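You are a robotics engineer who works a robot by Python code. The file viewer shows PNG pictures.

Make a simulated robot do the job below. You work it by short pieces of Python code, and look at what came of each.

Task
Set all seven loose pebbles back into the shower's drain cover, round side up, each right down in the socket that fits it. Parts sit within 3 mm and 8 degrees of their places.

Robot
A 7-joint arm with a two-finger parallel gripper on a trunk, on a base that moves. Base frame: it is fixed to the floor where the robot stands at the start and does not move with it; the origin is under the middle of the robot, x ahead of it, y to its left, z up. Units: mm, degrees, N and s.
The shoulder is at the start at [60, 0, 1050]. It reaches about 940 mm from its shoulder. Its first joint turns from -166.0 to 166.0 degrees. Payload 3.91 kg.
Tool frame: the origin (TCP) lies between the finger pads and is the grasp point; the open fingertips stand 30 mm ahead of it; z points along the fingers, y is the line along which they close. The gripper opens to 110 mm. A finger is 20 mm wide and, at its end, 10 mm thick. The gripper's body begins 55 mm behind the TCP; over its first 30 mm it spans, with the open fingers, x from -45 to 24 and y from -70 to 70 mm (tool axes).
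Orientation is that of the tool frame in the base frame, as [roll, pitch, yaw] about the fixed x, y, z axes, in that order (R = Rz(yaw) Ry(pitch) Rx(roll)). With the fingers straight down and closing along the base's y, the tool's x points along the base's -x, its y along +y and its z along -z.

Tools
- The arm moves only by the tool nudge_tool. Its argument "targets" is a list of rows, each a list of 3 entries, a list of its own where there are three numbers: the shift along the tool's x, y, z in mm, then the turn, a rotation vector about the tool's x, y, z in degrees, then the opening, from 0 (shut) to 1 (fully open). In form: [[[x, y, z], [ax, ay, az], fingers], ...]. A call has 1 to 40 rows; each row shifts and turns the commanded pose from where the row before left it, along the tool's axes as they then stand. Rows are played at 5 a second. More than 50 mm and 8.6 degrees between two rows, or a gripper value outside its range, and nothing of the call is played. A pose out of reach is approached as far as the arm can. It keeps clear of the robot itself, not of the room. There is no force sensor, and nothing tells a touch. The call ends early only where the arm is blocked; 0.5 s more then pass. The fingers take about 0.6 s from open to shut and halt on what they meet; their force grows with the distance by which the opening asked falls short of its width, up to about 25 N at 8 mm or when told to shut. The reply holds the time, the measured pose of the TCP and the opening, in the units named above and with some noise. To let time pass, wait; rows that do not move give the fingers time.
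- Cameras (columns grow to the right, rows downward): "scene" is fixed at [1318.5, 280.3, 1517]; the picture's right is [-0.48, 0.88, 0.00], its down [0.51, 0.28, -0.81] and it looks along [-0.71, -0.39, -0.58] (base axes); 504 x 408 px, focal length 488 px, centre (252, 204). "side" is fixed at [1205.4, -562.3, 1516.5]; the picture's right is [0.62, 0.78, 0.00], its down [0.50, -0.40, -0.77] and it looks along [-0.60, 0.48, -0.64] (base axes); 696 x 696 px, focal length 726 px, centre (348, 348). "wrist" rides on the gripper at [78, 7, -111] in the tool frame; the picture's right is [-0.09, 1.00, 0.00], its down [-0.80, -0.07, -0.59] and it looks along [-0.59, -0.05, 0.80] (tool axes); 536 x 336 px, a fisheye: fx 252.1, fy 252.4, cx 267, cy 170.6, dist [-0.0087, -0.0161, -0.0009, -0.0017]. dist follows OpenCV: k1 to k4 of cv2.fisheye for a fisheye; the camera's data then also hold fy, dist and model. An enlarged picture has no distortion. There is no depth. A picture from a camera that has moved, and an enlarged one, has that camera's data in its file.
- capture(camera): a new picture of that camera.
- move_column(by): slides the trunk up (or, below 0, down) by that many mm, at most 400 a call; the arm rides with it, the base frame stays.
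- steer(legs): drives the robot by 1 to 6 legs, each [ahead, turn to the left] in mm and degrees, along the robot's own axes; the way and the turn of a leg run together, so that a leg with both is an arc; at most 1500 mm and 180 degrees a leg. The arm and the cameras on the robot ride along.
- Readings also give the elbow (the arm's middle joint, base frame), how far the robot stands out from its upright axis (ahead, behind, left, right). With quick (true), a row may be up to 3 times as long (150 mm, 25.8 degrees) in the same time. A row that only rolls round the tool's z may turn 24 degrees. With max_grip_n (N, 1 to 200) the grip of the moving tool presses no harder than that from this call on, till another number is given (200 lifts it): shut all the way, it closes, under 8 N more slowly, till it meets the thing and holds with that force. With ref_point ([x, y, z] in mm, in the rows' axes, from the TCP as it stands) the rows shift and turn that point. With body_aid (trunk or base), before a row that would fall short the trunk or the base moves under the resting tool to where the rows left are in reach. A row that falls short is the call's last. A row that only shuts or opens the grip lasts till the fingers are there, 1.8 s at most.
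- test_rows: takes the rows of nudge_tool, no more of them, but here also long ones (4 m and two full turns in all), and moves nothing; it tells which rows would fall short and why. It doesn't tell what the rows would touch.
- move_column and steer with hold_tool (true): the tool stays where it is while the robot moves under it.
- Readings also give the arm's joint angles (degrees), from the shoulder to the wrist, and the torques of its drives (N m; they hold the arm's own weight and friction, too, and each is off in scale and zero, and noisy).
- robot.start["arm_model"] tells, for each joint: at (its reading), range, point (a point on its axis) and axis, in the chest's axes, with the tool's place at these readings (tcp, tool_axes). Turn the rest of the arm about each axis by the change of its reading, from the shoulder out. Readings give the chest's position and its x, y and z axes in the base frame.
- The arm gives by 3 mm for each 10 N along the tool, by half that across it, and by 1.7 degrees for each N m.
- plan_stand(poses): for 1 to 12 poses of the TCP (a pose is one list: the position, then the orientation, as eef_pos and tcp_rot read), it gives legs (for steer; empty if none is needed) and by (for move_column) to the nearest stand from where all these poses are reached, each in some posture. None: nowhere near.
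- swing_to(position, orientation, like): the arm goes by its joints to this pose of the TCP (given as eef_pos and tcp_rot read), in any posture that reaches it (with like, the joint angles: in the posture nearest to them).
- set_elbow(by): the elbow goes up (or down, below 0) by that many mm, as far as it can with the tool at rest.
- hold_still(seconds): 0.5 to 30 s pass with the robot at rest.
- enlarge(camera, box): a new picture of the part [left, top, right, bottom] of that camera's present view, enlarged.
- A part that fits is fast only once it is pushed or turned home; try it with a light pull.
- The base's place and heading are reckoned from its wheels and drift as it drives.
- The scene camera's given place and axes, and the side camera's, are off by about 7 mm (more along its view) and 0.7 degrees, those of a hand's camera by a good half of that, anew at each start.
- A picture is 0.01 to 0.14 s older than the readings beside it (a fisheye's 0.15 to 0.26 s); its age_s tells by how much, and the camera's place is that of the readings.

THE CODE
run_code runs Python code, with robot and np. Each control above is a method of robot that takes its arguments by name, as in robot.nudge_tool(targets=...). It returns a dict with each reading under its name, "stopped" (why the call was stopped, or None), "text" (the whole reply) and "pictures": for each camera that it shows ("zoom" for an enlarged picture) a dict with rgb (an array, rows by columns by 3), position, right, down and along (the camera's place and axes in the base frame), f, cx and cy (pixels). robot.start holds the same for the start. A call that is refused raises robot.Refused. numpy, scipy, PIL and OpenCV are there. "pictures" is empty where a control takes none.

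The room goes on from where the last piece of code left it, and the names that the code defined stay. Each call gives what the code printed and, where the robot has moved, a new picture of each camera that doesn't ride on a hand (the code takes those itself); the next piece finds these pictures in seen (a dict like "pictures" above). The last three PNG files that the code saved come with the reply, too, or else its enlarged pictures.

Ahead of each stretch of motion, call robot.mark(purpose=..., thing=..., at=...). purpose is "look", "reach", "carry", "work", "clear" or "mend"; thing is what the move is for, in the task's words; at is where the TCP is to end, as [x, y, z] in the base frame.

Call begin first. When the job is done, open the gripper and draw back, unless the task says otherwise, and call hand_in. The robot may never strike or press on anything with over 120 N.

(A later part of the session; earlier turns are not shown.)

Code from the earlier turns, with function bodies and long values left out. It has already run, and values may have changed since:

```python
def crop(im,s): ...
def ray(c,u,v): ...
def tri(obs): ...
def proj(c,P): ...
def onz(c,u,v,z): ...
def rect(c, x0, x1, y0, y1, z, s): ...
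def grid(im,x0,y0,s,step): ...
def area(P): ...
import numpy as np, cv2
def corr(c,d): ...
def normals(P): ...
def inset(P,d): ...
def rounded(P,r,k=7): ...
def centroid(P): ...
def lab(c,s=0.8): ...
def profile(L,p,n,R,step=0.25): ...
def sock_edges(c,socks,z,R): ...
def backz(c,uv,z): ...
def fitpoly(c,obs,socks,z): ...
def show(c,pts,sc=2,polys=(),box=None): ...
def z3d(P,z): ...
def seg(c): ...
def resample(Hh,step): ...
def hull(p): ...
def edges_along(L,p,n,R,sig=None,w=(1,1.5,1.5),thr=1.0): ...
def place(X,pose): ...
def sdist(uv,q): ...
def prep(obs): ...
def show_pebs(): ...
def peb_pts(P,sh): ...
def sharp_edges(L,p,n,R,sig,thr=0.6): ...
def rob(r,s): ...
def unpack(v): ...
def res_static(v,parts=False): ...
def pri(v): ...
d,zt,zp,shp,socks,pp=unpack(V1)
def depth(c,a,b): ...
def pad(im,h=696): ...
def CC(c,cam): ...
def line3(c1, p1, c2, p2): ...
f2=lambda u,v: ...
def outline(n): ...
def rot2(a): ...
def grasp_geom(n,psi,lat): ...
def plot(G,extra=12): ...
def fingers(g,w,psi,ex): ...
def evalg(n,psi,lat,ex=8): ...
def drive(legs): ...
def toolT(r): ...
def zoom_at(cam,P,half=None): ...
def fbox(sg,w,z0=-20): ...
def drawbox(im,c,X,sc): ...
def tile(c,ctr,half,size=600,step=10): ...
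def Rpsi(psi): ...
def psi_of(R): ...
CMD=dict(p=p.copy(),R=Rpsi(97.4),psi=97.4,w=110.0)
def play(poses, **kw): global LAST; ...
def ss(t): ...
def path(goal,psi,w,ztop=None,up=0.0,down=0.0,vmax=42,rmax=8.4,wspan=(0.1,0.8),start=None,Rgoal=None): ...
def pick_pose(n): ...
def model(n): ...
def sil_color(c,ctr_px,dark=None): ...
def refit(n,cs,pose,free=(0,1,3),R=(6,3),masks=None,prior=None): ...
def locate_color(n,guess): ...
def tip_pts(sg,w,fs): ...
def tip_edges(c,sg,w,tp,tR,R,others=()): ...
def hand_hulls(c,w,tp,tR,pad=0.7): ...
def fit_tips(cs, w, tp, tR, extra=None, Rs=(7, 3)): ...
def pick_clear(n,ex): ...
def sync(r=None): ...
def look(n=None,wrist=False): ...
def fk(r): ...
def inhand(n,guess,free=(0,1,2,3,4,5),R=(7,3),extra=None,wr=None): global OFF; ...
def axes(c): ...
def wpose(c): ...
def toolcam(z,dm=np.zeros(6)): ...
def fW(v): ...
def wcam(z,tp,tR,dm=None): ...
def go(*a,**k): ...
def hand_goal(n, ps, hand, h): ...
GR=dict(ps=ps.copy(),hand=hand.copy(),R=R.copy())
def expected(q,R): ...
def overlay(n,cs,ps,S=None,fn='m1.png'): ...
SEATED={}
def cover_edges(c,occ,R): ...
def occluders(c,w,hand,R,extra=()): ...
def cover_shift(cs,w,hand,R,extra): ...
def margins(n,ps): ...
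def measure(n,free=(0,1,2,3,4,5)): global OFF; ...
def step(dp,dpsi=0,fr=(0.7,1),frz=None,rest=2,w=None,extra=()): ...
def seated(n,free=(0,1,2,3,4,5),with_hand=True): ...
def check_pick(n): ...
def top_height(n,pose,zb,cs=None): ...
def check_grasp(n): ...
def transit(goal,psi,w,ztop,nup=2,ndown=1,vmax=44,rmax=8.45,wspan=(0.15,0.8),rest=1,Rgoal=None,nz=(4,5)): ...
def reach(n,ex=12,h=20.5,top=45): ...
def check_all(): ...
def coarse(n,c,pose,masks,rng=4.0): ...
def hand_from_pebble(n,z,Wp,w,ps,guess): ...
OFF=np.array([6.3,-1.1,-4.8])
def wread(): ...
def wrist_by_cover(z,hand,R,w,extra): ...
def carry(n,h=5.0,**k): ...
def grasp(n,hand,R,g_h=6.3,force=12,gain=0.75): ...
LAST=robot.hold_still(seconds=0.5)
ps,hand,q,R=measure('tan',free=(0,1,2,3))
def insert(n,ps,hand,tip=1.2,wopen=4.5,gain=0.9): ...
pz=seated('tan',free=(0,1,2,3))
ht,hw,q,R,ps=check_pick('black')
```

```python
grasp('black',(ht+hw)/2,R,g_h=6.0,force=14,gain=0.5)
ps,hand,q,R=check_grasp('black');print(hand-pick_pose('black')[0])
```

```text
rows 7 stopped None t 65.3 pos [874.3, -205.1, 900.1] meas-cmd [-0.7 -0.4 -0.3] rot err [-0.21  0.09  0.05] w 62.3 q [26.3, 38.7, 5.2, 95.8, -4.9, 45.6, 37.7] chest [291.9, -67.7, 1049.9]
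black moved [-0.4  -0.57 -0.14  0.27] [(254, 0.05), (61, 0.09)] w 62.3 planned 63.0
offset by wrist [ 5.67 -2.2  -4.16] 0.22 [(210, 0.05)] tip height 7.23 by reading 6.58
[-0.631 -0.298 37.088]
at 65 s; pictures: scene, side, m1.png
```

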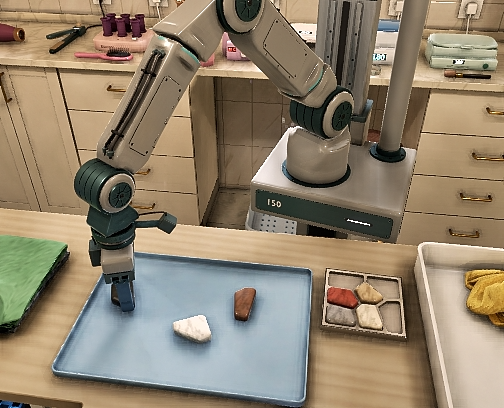

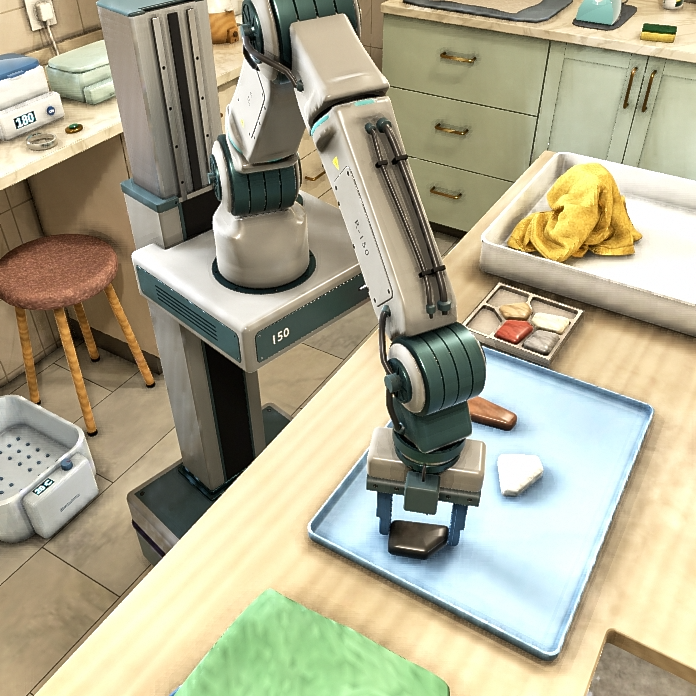

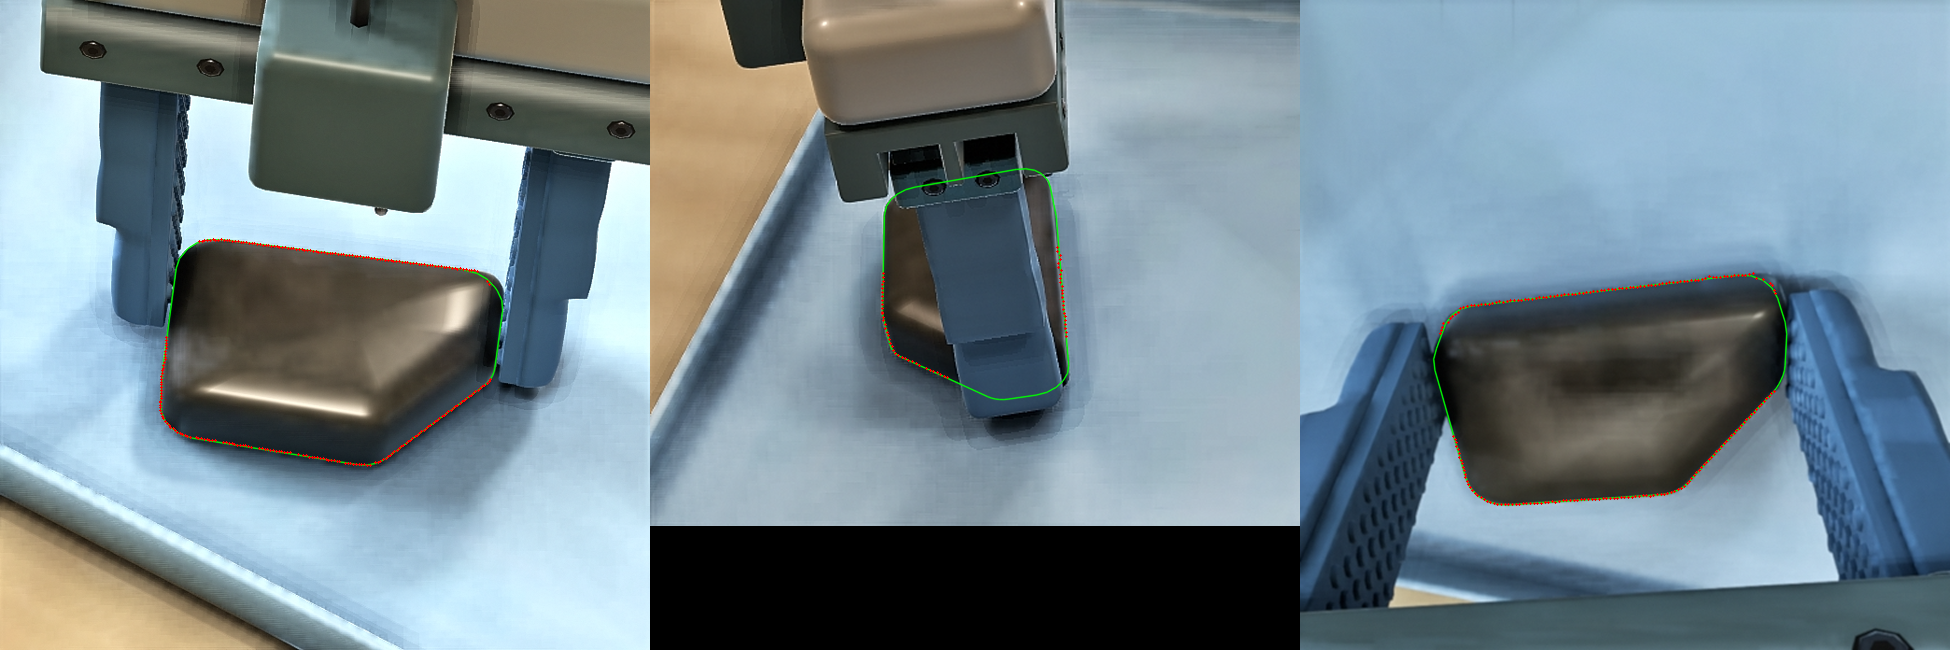

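```python
def carry(n,h=4.0,**k):
    ps,hand=GR['ps'],GR['hand'];CMD['p']=hand-OFF
    hg,da=hand_goal(n,ps,hand,h);print(hg,da,CMD['psi']+da)
    robot.mark(purpose='carry',thing=n+' pebble',at=(hg-OFF-[0,0,h+5]).round().tolist())
    P=transit(hg-OFF+[0,0,5],CMD['psi']+da,0,CMD['p'][2]+42,nup=2,ndown=1,rest=0,vmax=42,nz=(4,4),**k)
    q,R,w=P[-1];P+=[(q-[0,0,z],R,w) for z in (2.5,4.2,5,5,5,5)]
    return play(P)
carry('black',h=4.5)
ps,hand,q,R=measure('black')
```

```text
[656.536 125.084 910.422] 65.24434989151393 105.99141399126606
rows 24 stopped None t 70.2 pos [651.5, 126.9, 915.9] meas-cmd [1.3 0.7 0.7] rot err [-0.07 -0.12  0.01] w 62.3 q [-0.7, 18.3, 26.8, 133.1, -16.0, 31.4, 31.4] chest [291.9, -67.5, 1049.0]
cmd err [2.   1.06 0.24] [-0.06 -0.11 -0.04] | hand by cover [ 0.25  0.56 -0.41 -0.  ] 82 0.05 | cover shift [array([0.09, 0.13]), array([0.06, 0.08])]
expected [2.17 1.63 4.31] -0.12 | fitted [1.79 1.91 5.11] [ 0.19  0.24 -0.55] [(98, 0.13), (153, 0.06), (211, 0.09)] 
margins [-1.31 -1.48 -0.37  3.2   2.23] tips above cover 11.55 w 62.3
at 70 s; pictures: scene, side, m1.png, w.png
```

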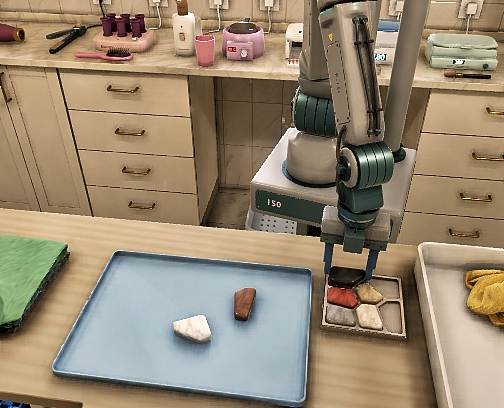

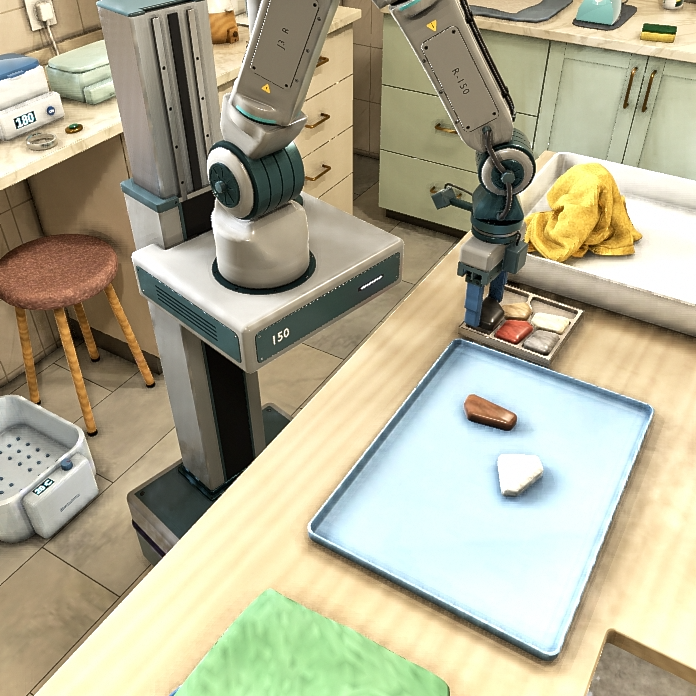

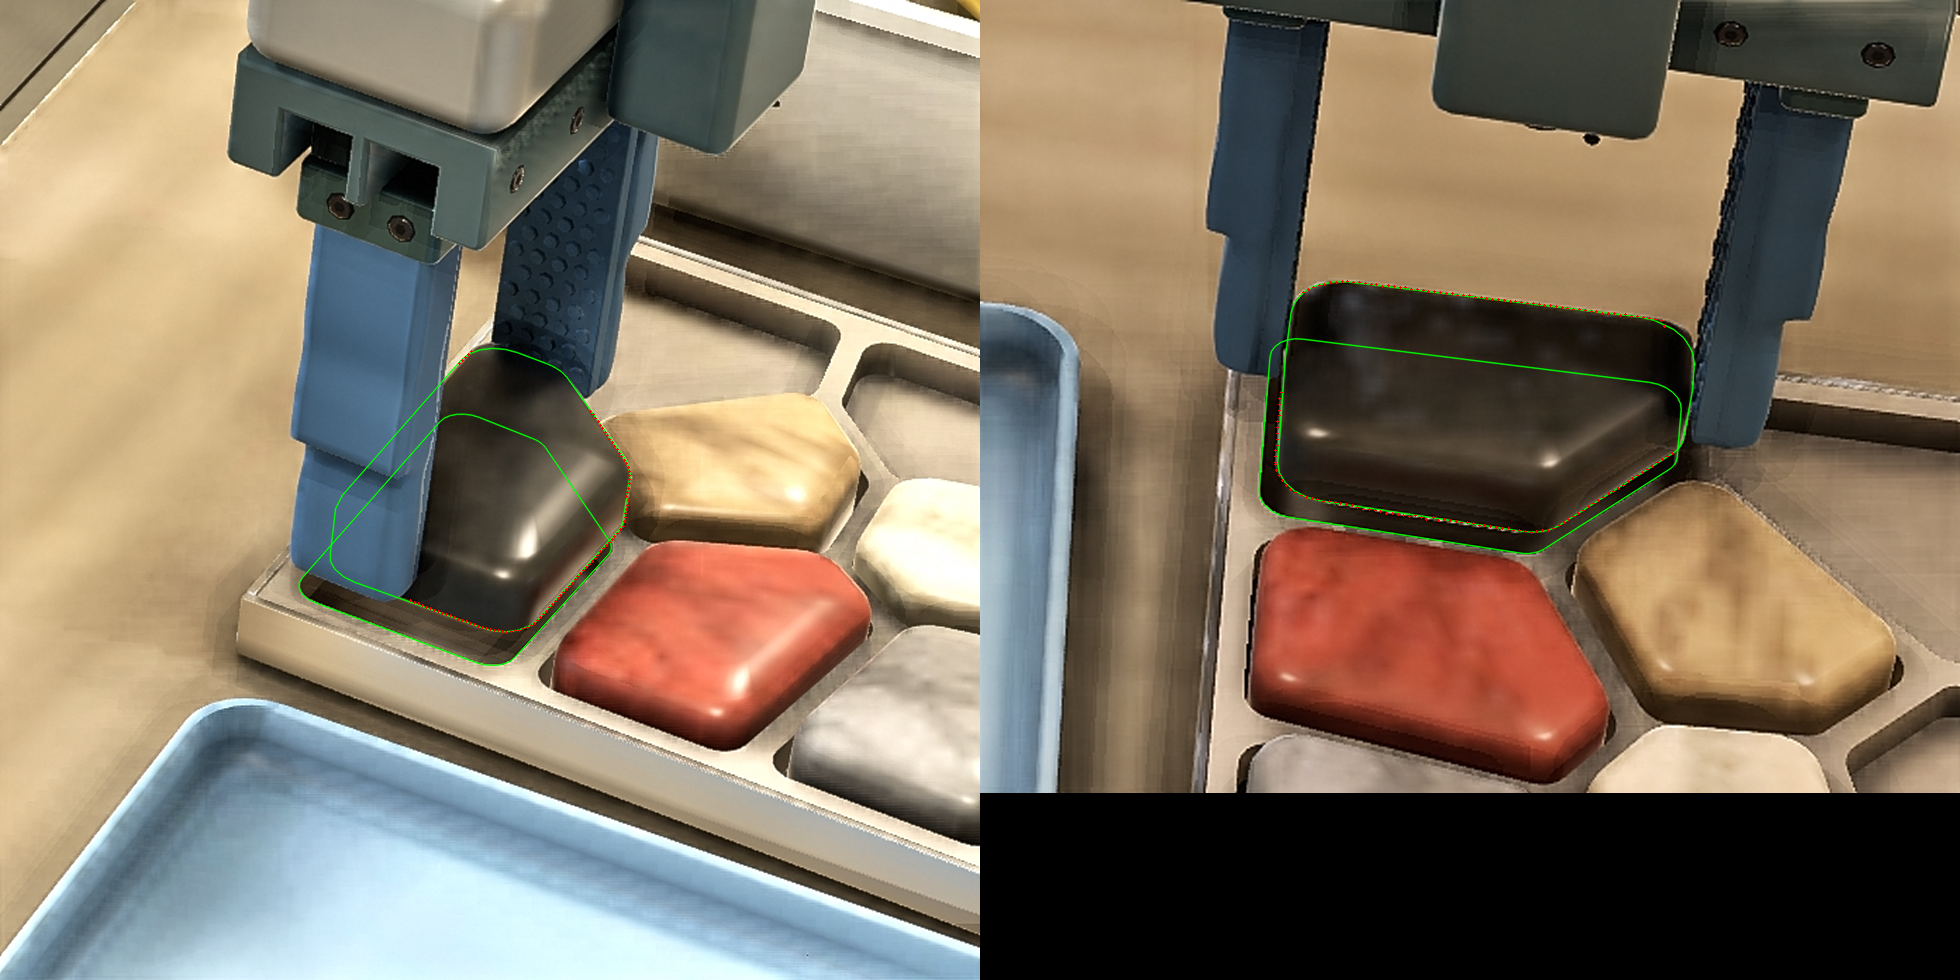

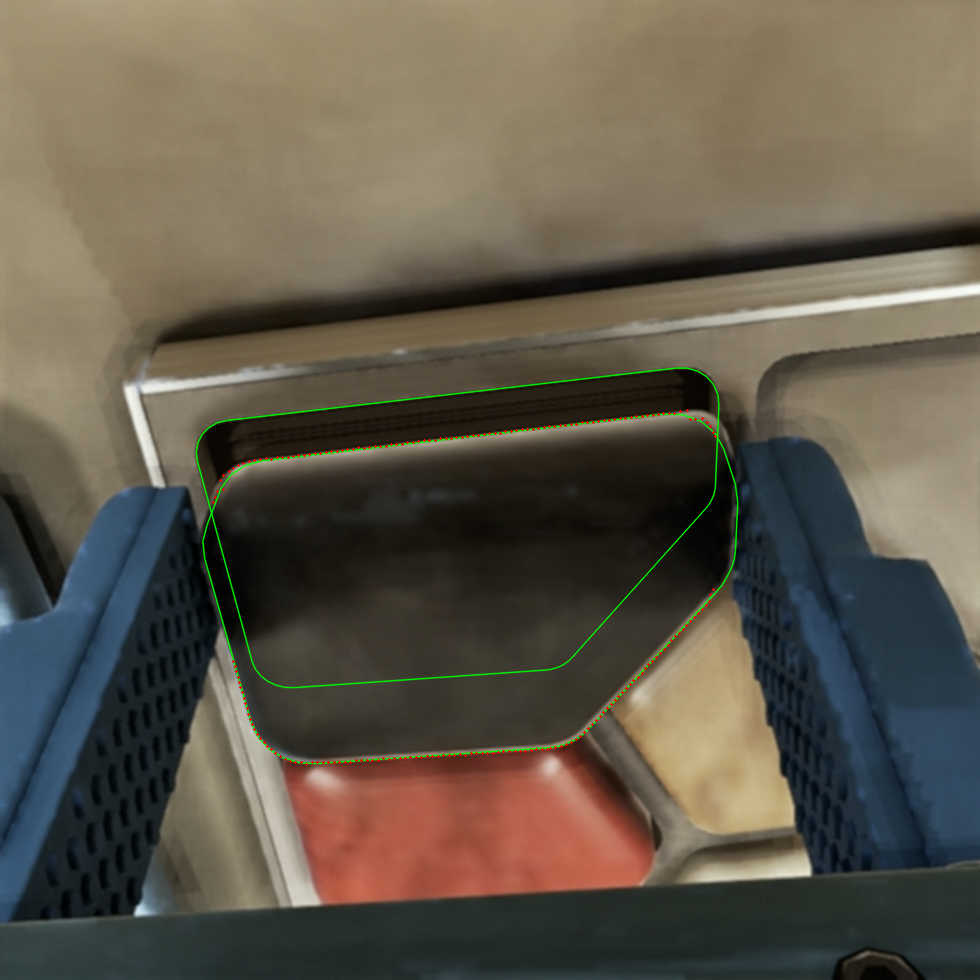

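```python
p_prev=ps.copy()
hg,da=hand_goal('black',ps,hand,1.6);dp=hg-hand;dp[:2]*=0.8;print(dp,da)
play(step(dp,da,rest=3))
ps,hand,q,R=measure('black',free=(0,1,2,3));print('moved',ps[:4]-p_prev[:4])
```

```text
[-1.437 -1.504 -3.508] -0.18832121058810003
rows 5 stopped None t 71.3 pos [650.9, 126.5, 911.7] meas-cmd [ 2.1  1.8 -0. ] rot err [-0.07 -0.12  0.2 ] w 62.3 q [-0.9, 18.7, 26.4, 133.5, -16.4, 30.6, 31.7] chest [291.9, -67.5, 1049.0]
cmd err [ 2.52  1.01 -0.44] [-0.11 -0.1   0.24] | hand by cover [ 0.06  0.68 -0.02 -0.11] 75 0.05 | cover shift [array([0.11, 0.09]), array([0.06, 0.08])]
expected [1.06 0.18 0.52] -0.03 | fitted [0.81 0.23 0.97] [0.21 0.   0.  ] [(100, 0.11), (152, 0.09), (210, 0.19)] 
margins [0.08 0.45 1.01 1.75 0.93] tips above cover 7.76 w 62.3
moved [-0.984 -1.678 -4.137  0.021]
at 71 s; pictures: scene, side, m1.png, w.png
```

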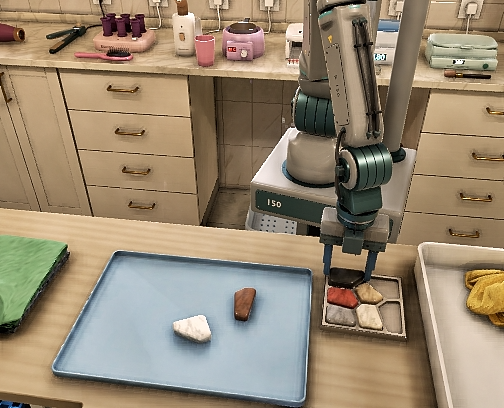

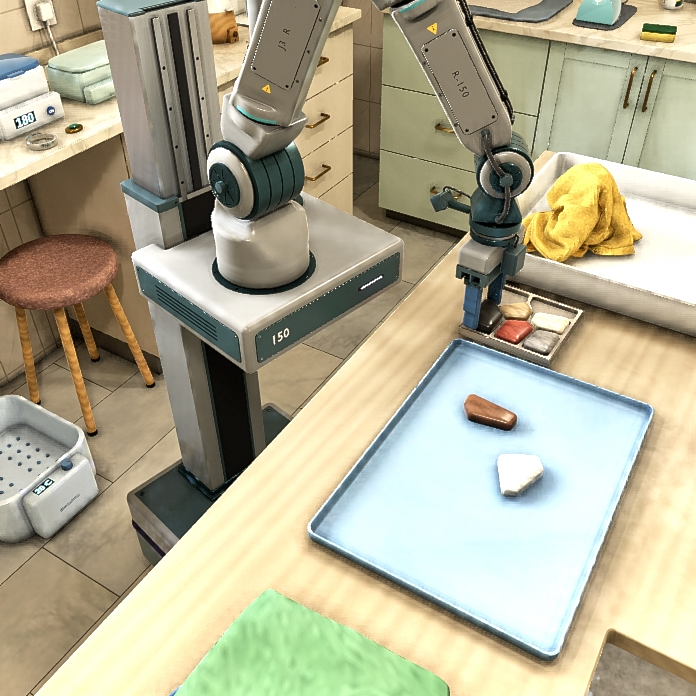

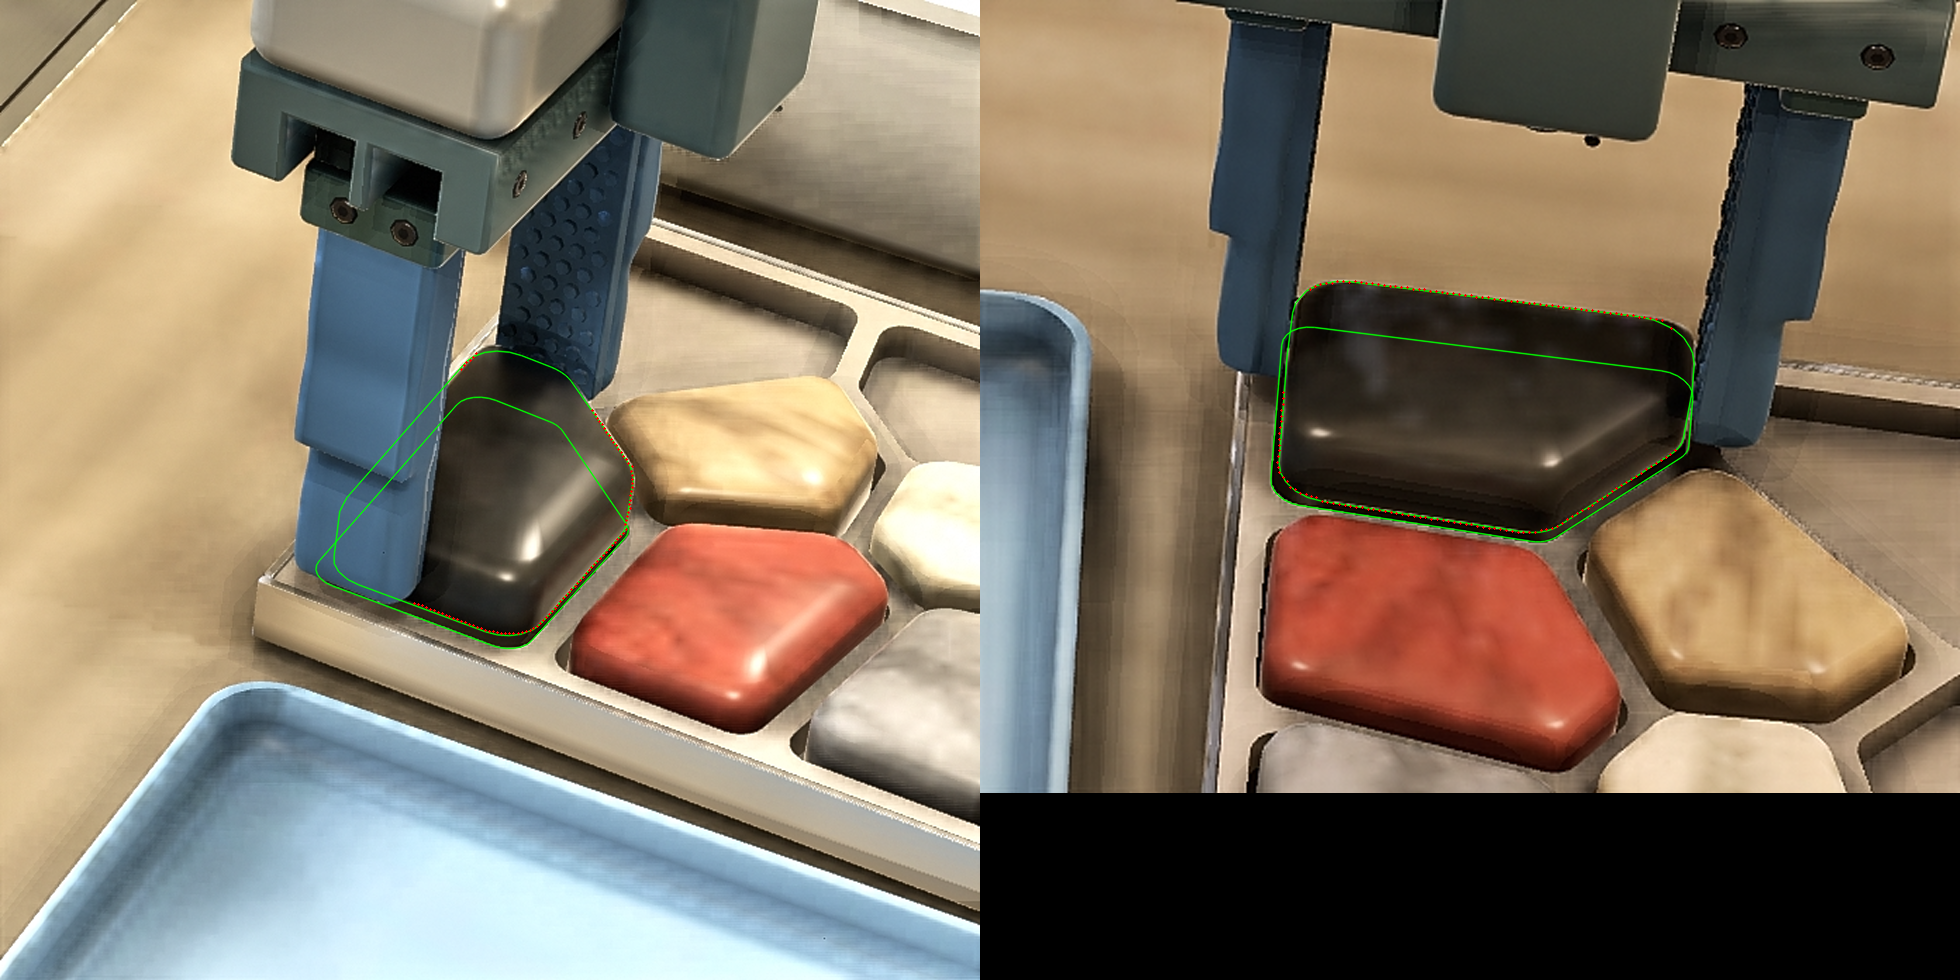

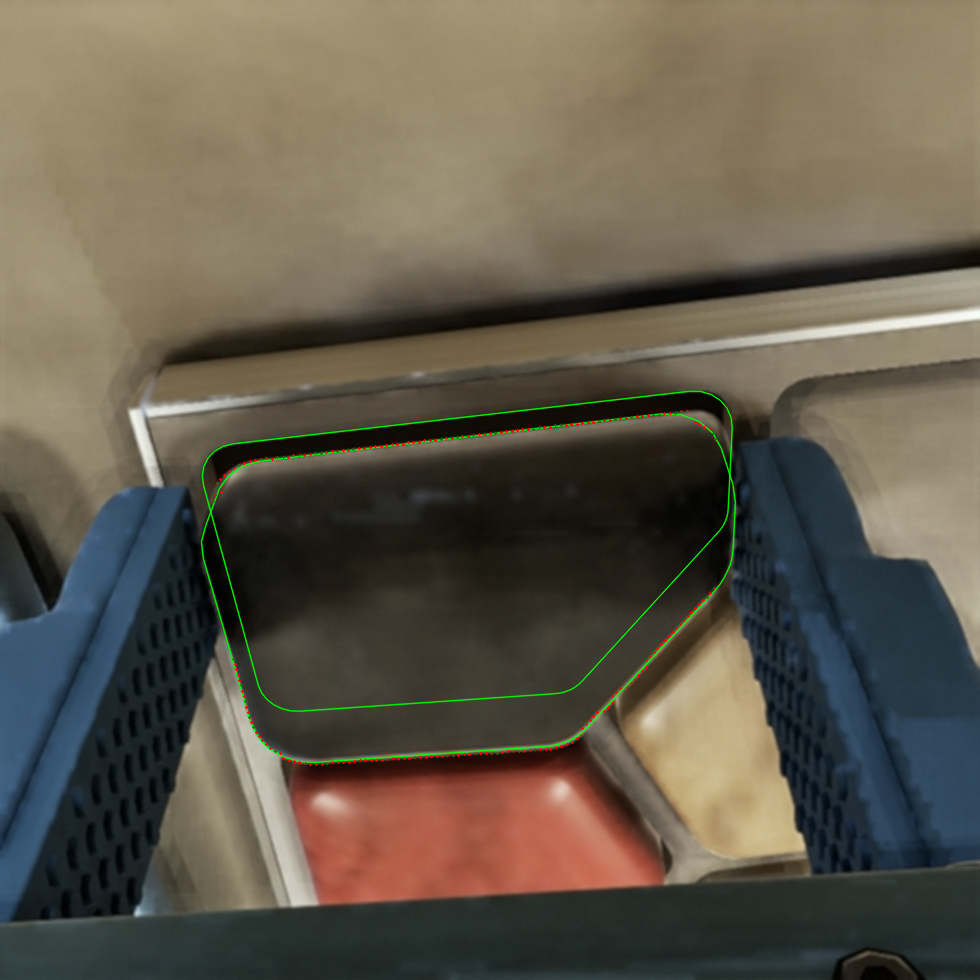

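```python
insert('black',ps,hand,tip=1.5,wopen=4,gain=0.8)
pz=seated('black',free=(0,1,2,3))
```

```text
insert by [-0.649 -0.159 -6.264] -0.21
rows 9 stopped None t 73.4 pos [650.0, 124.5, 904.2] meas-cmd [ 1.8 -0.  -1.2] rot err [-0.1  -0.03  0.01] w 68.3 q [-1.6, 19.4, 25.7, 134.0, -17.2, 29.5, 32.9] chest [291.9, -67.5, 1049.1]
hand by cover [0.32 0.64 0.08 0.01] 19 0.02 tips above cover 1.2
black off its place by [-1.24 -0.82  0.86 -0.14  0.    0.  ] [(33, 0.05), (77, 0.08), (115, 0.06)]
at 73 s; pictures: scene, side, m1.png, w.png
```

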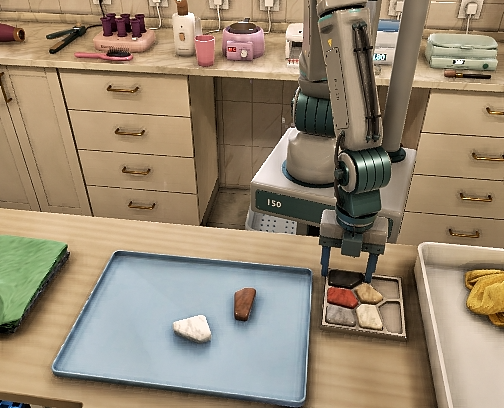

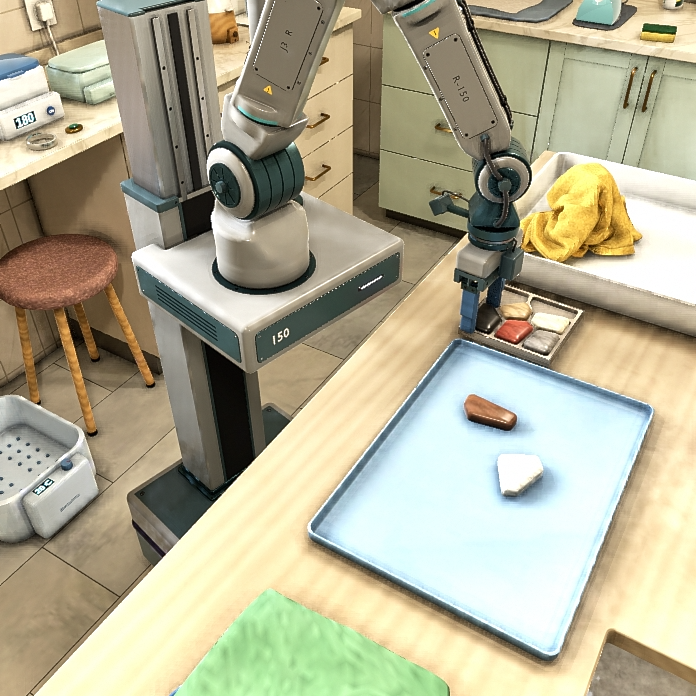

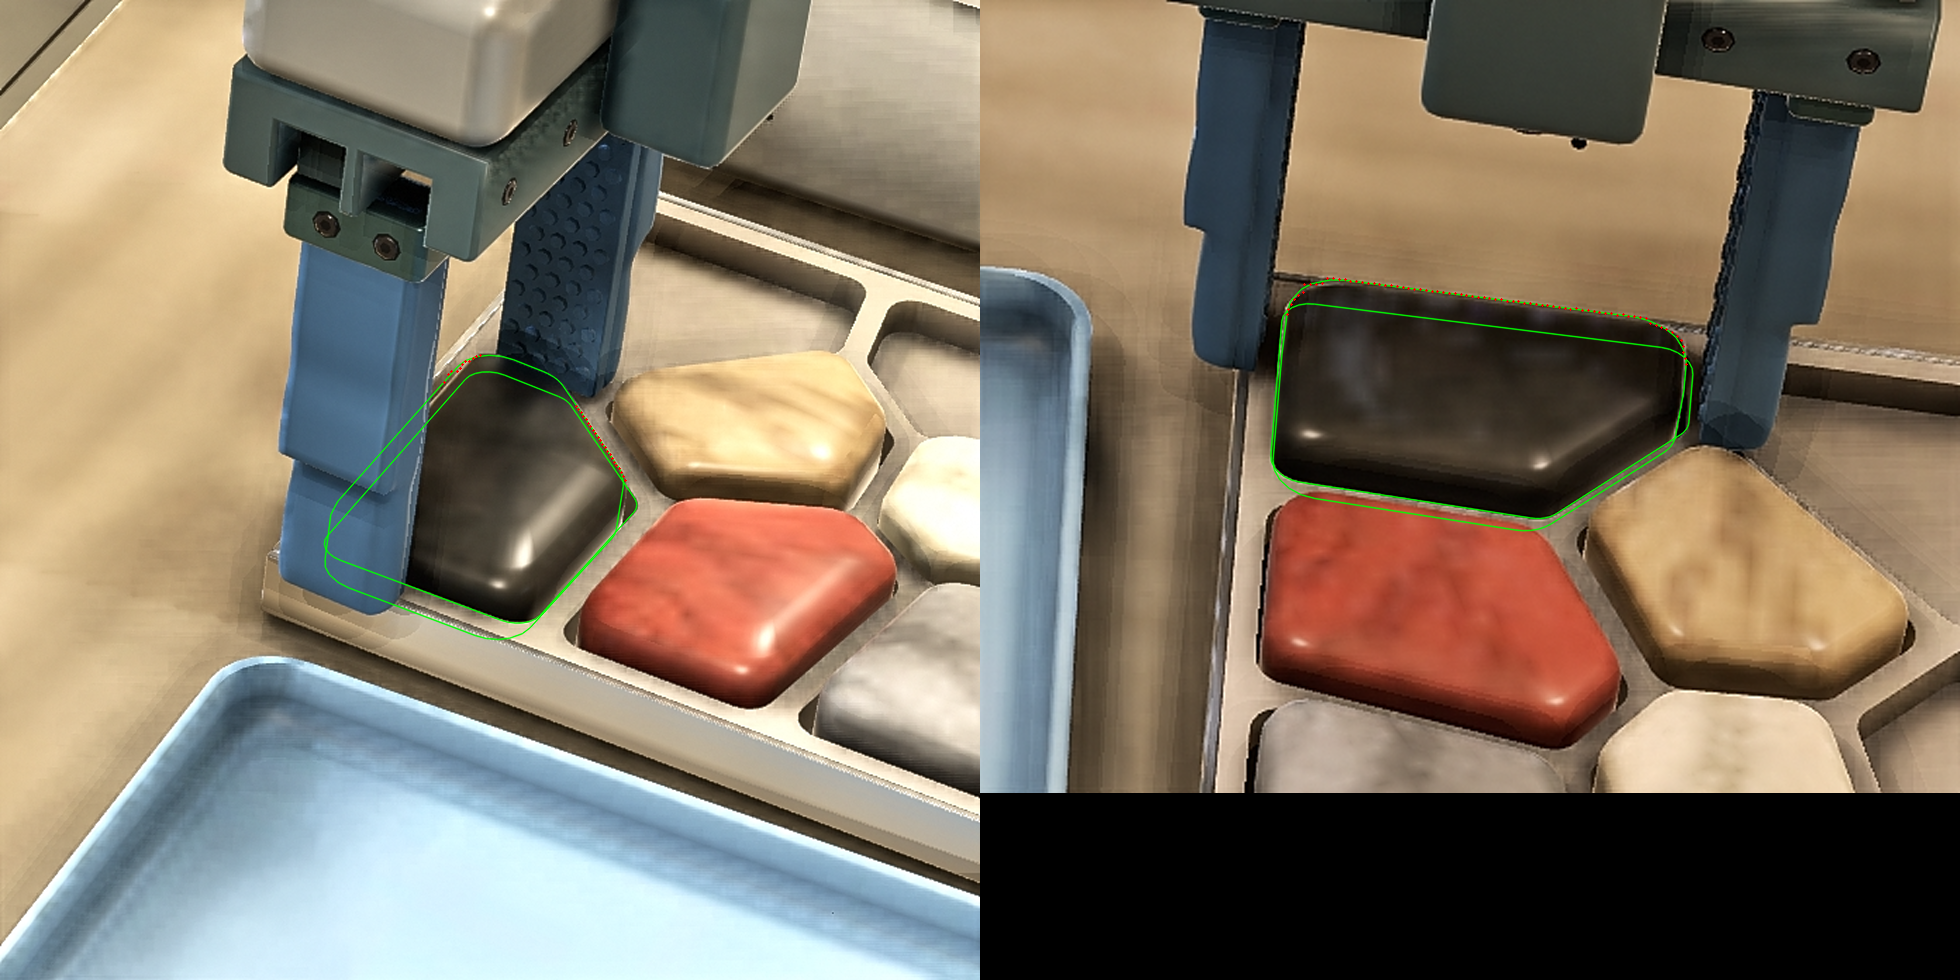

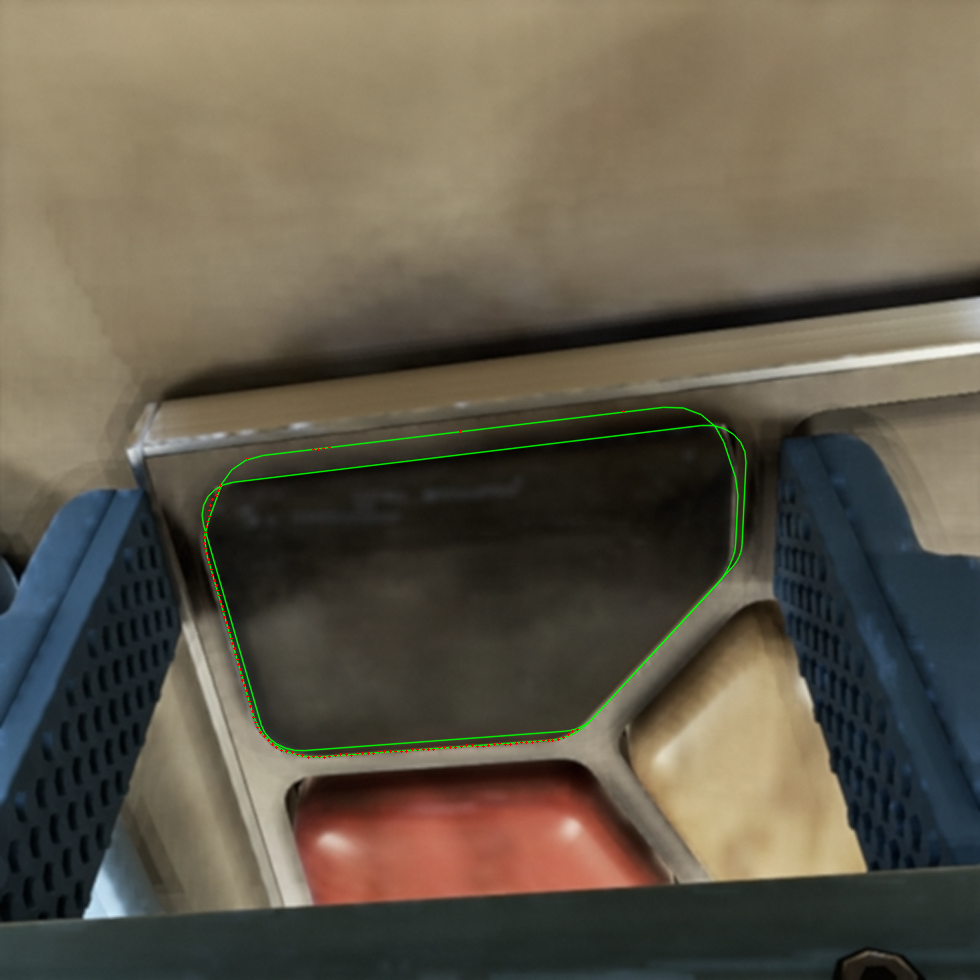

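```python
SEATED['black']=np.r_[pz[:2]+[0.3,0.2],zt-6.5,pz[3]]
print(pick_clear('brown',12))
reach('brown',ex=12)
ht,hw,q,R,ps=check_pick('brown')
cs=check_all()
```

```text
{}
to [793.741  -6.382 914.597] 198.26004177134803 82.16993713540388
rows 20 stopped None t 77.5 pos [793.8, -6.1, 913.8] meas-cmd [ 0.1  0.3 -0.8] rot err [-0.25 -0.19 -0.16] w 82.2 q [34.1, 33.1, 42.5, 116.2, -33.1, 43.1, -72.0] chest [291.9, -67.6, 1049.4]
brown moved [ 0.1  -0.05  0.   -0.09] [(284, 0.06), (52, 0.22)]
cmd err [ 0.42  0.75 -0.51] [-0.28 -0.1  -0.15] offset by tips [ 6.14 -1.19 -4.83] -0.19 0.07
offset by wrist [ 6.56 -2.01 -3.38] 0.09 [(266, 0.08)]
tips - grasp point [ 0.31  0.51 19.96] dpsi -0.15
red top above socket floor (0.07, 11.0)
grey top above socket floor (0.17, 11.375)
cream top above socket floor (0.83, 16.25)
tan top above socket floor (0.05, 17.625)
black top above socket floor (0.1, 22.75)
at 78 s; pictures: scene, side, m1.png, c1.png
```

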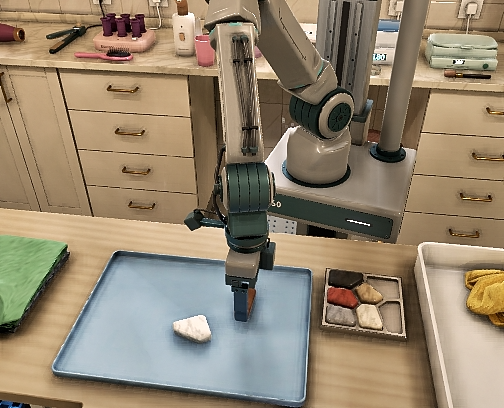

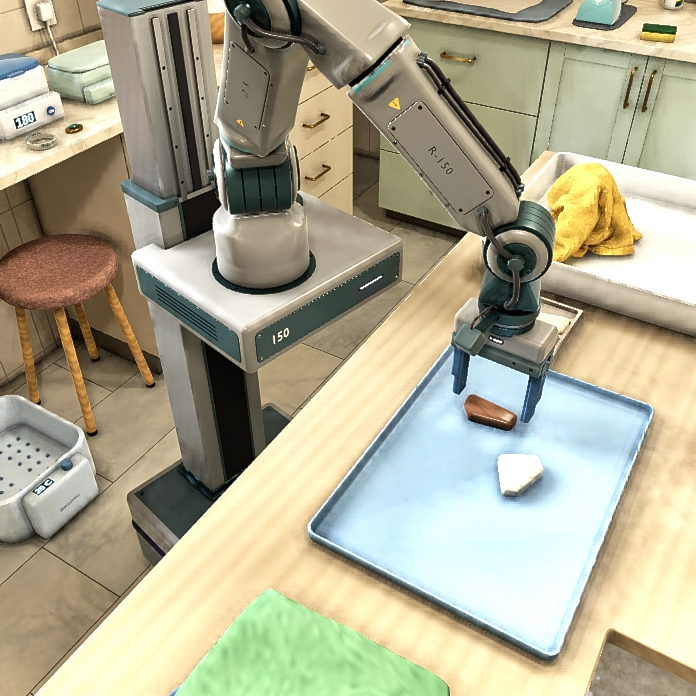

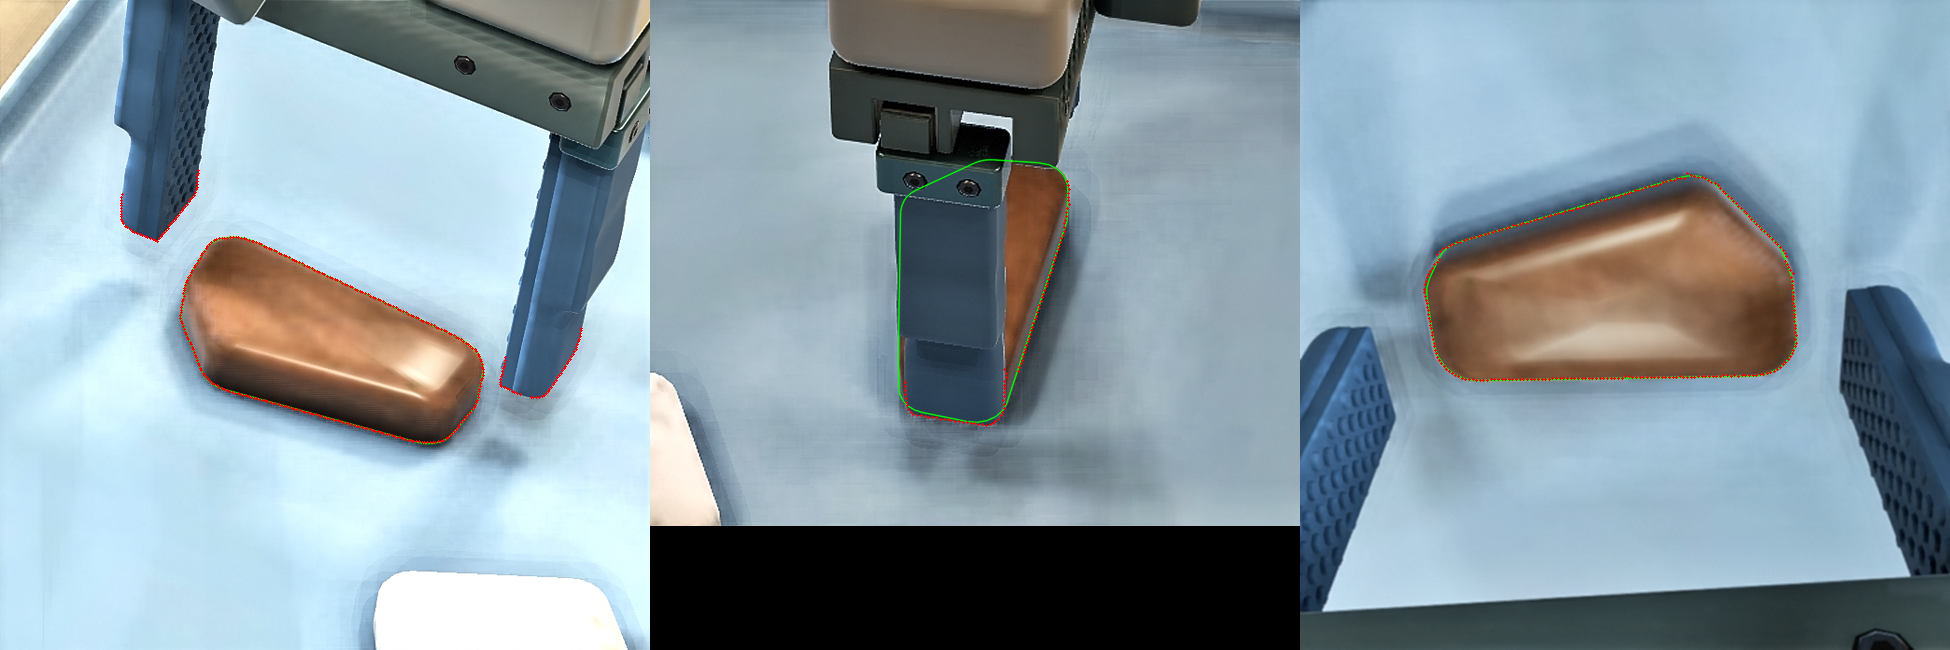

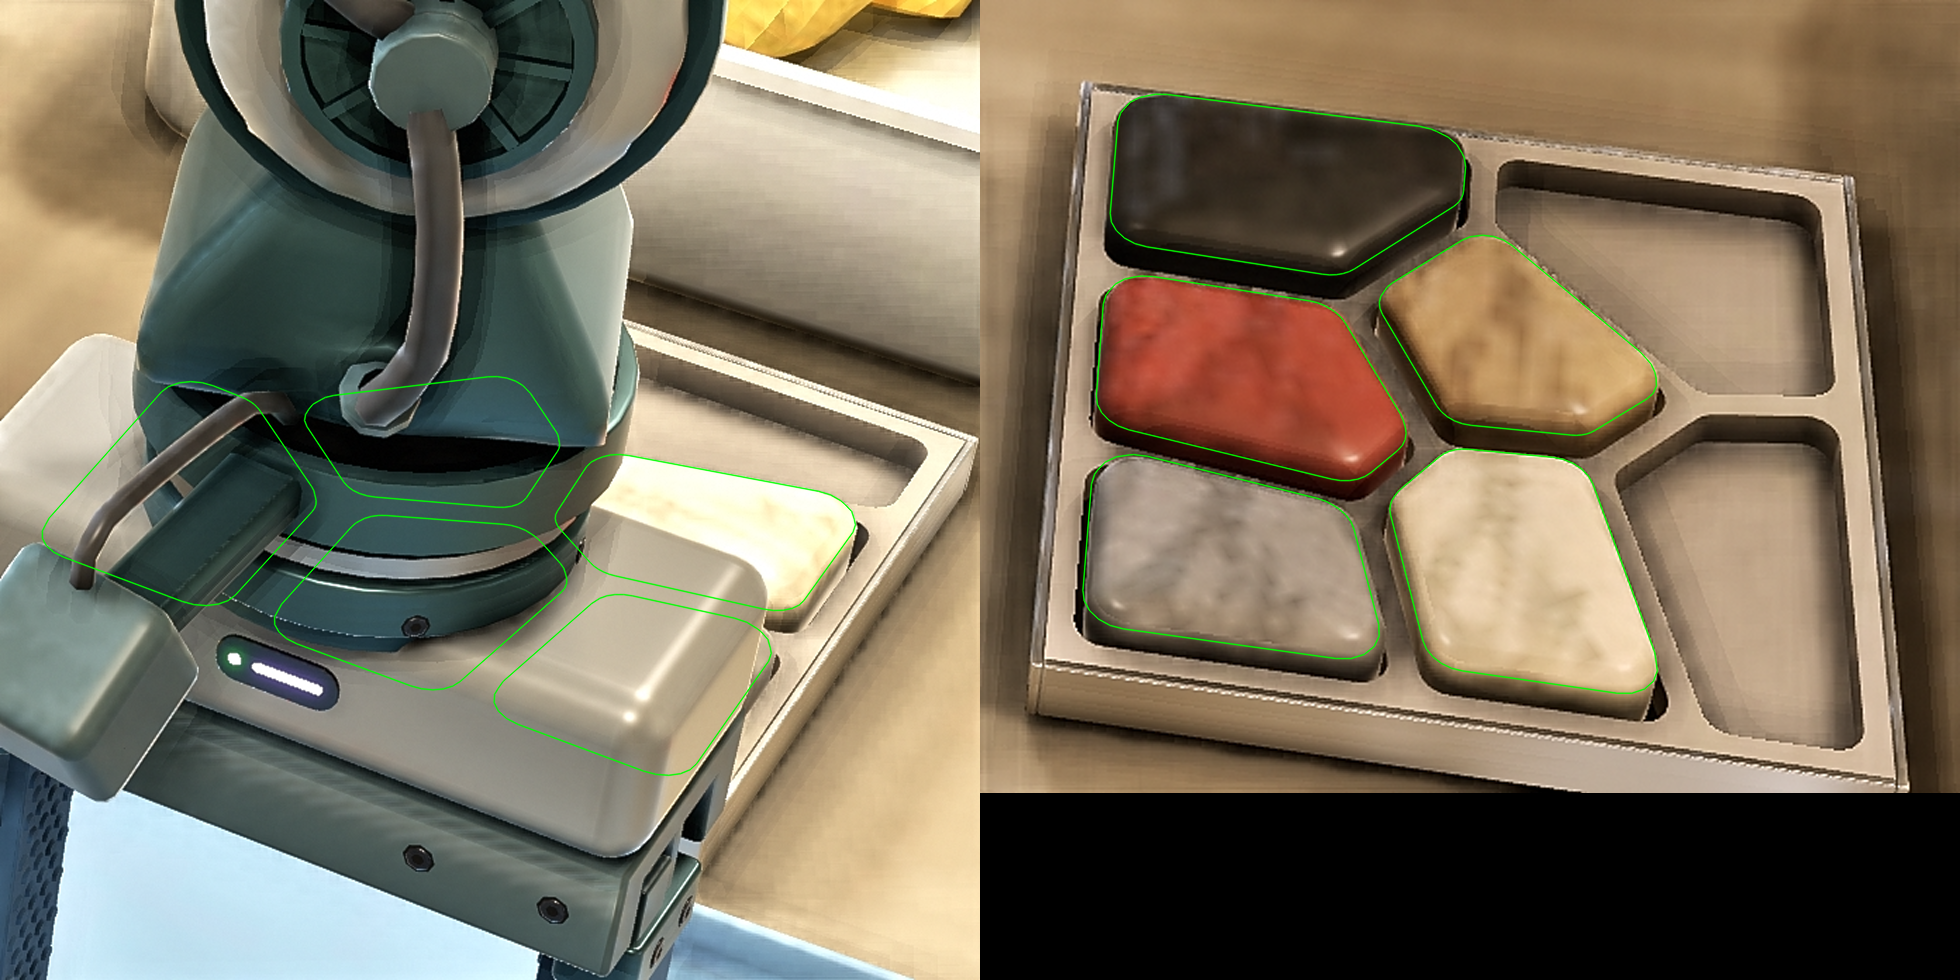

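```python
grasp('brown',ht*0.7+hw*0.3,R,g_h=6.0,force=13,gain=0.5)
ps,hand,q,R=check_grasp('brown');print(hand-pick_pose('brown')[0])
```

```text
rows 7 stopped None t 79.6 pos [794.1, -6.4, 900.7] meas-cmd [0.6 0.1 0.5] rot err [-0.25 -0.19 -0.31] w 69.5 q [32.9, 34.5, 41.1, 116.5, -34.6, 41.5, -70.7] chest [291.9, -67.6, 1049.4]
brown moved [ 0.71  0.15 -0.16 -0.27] [(219, 0.05), (23, 0.01)] w 69.5 planned 70.2
offset by wrist [ 6.6  -2.39 -3.36] 0.01 [(229, 0.06)] tip height 8.11 by reading 6.67
[ 1.038 -0.116 37.957]
at 80 s; pictures: scene, side, m1.png
```

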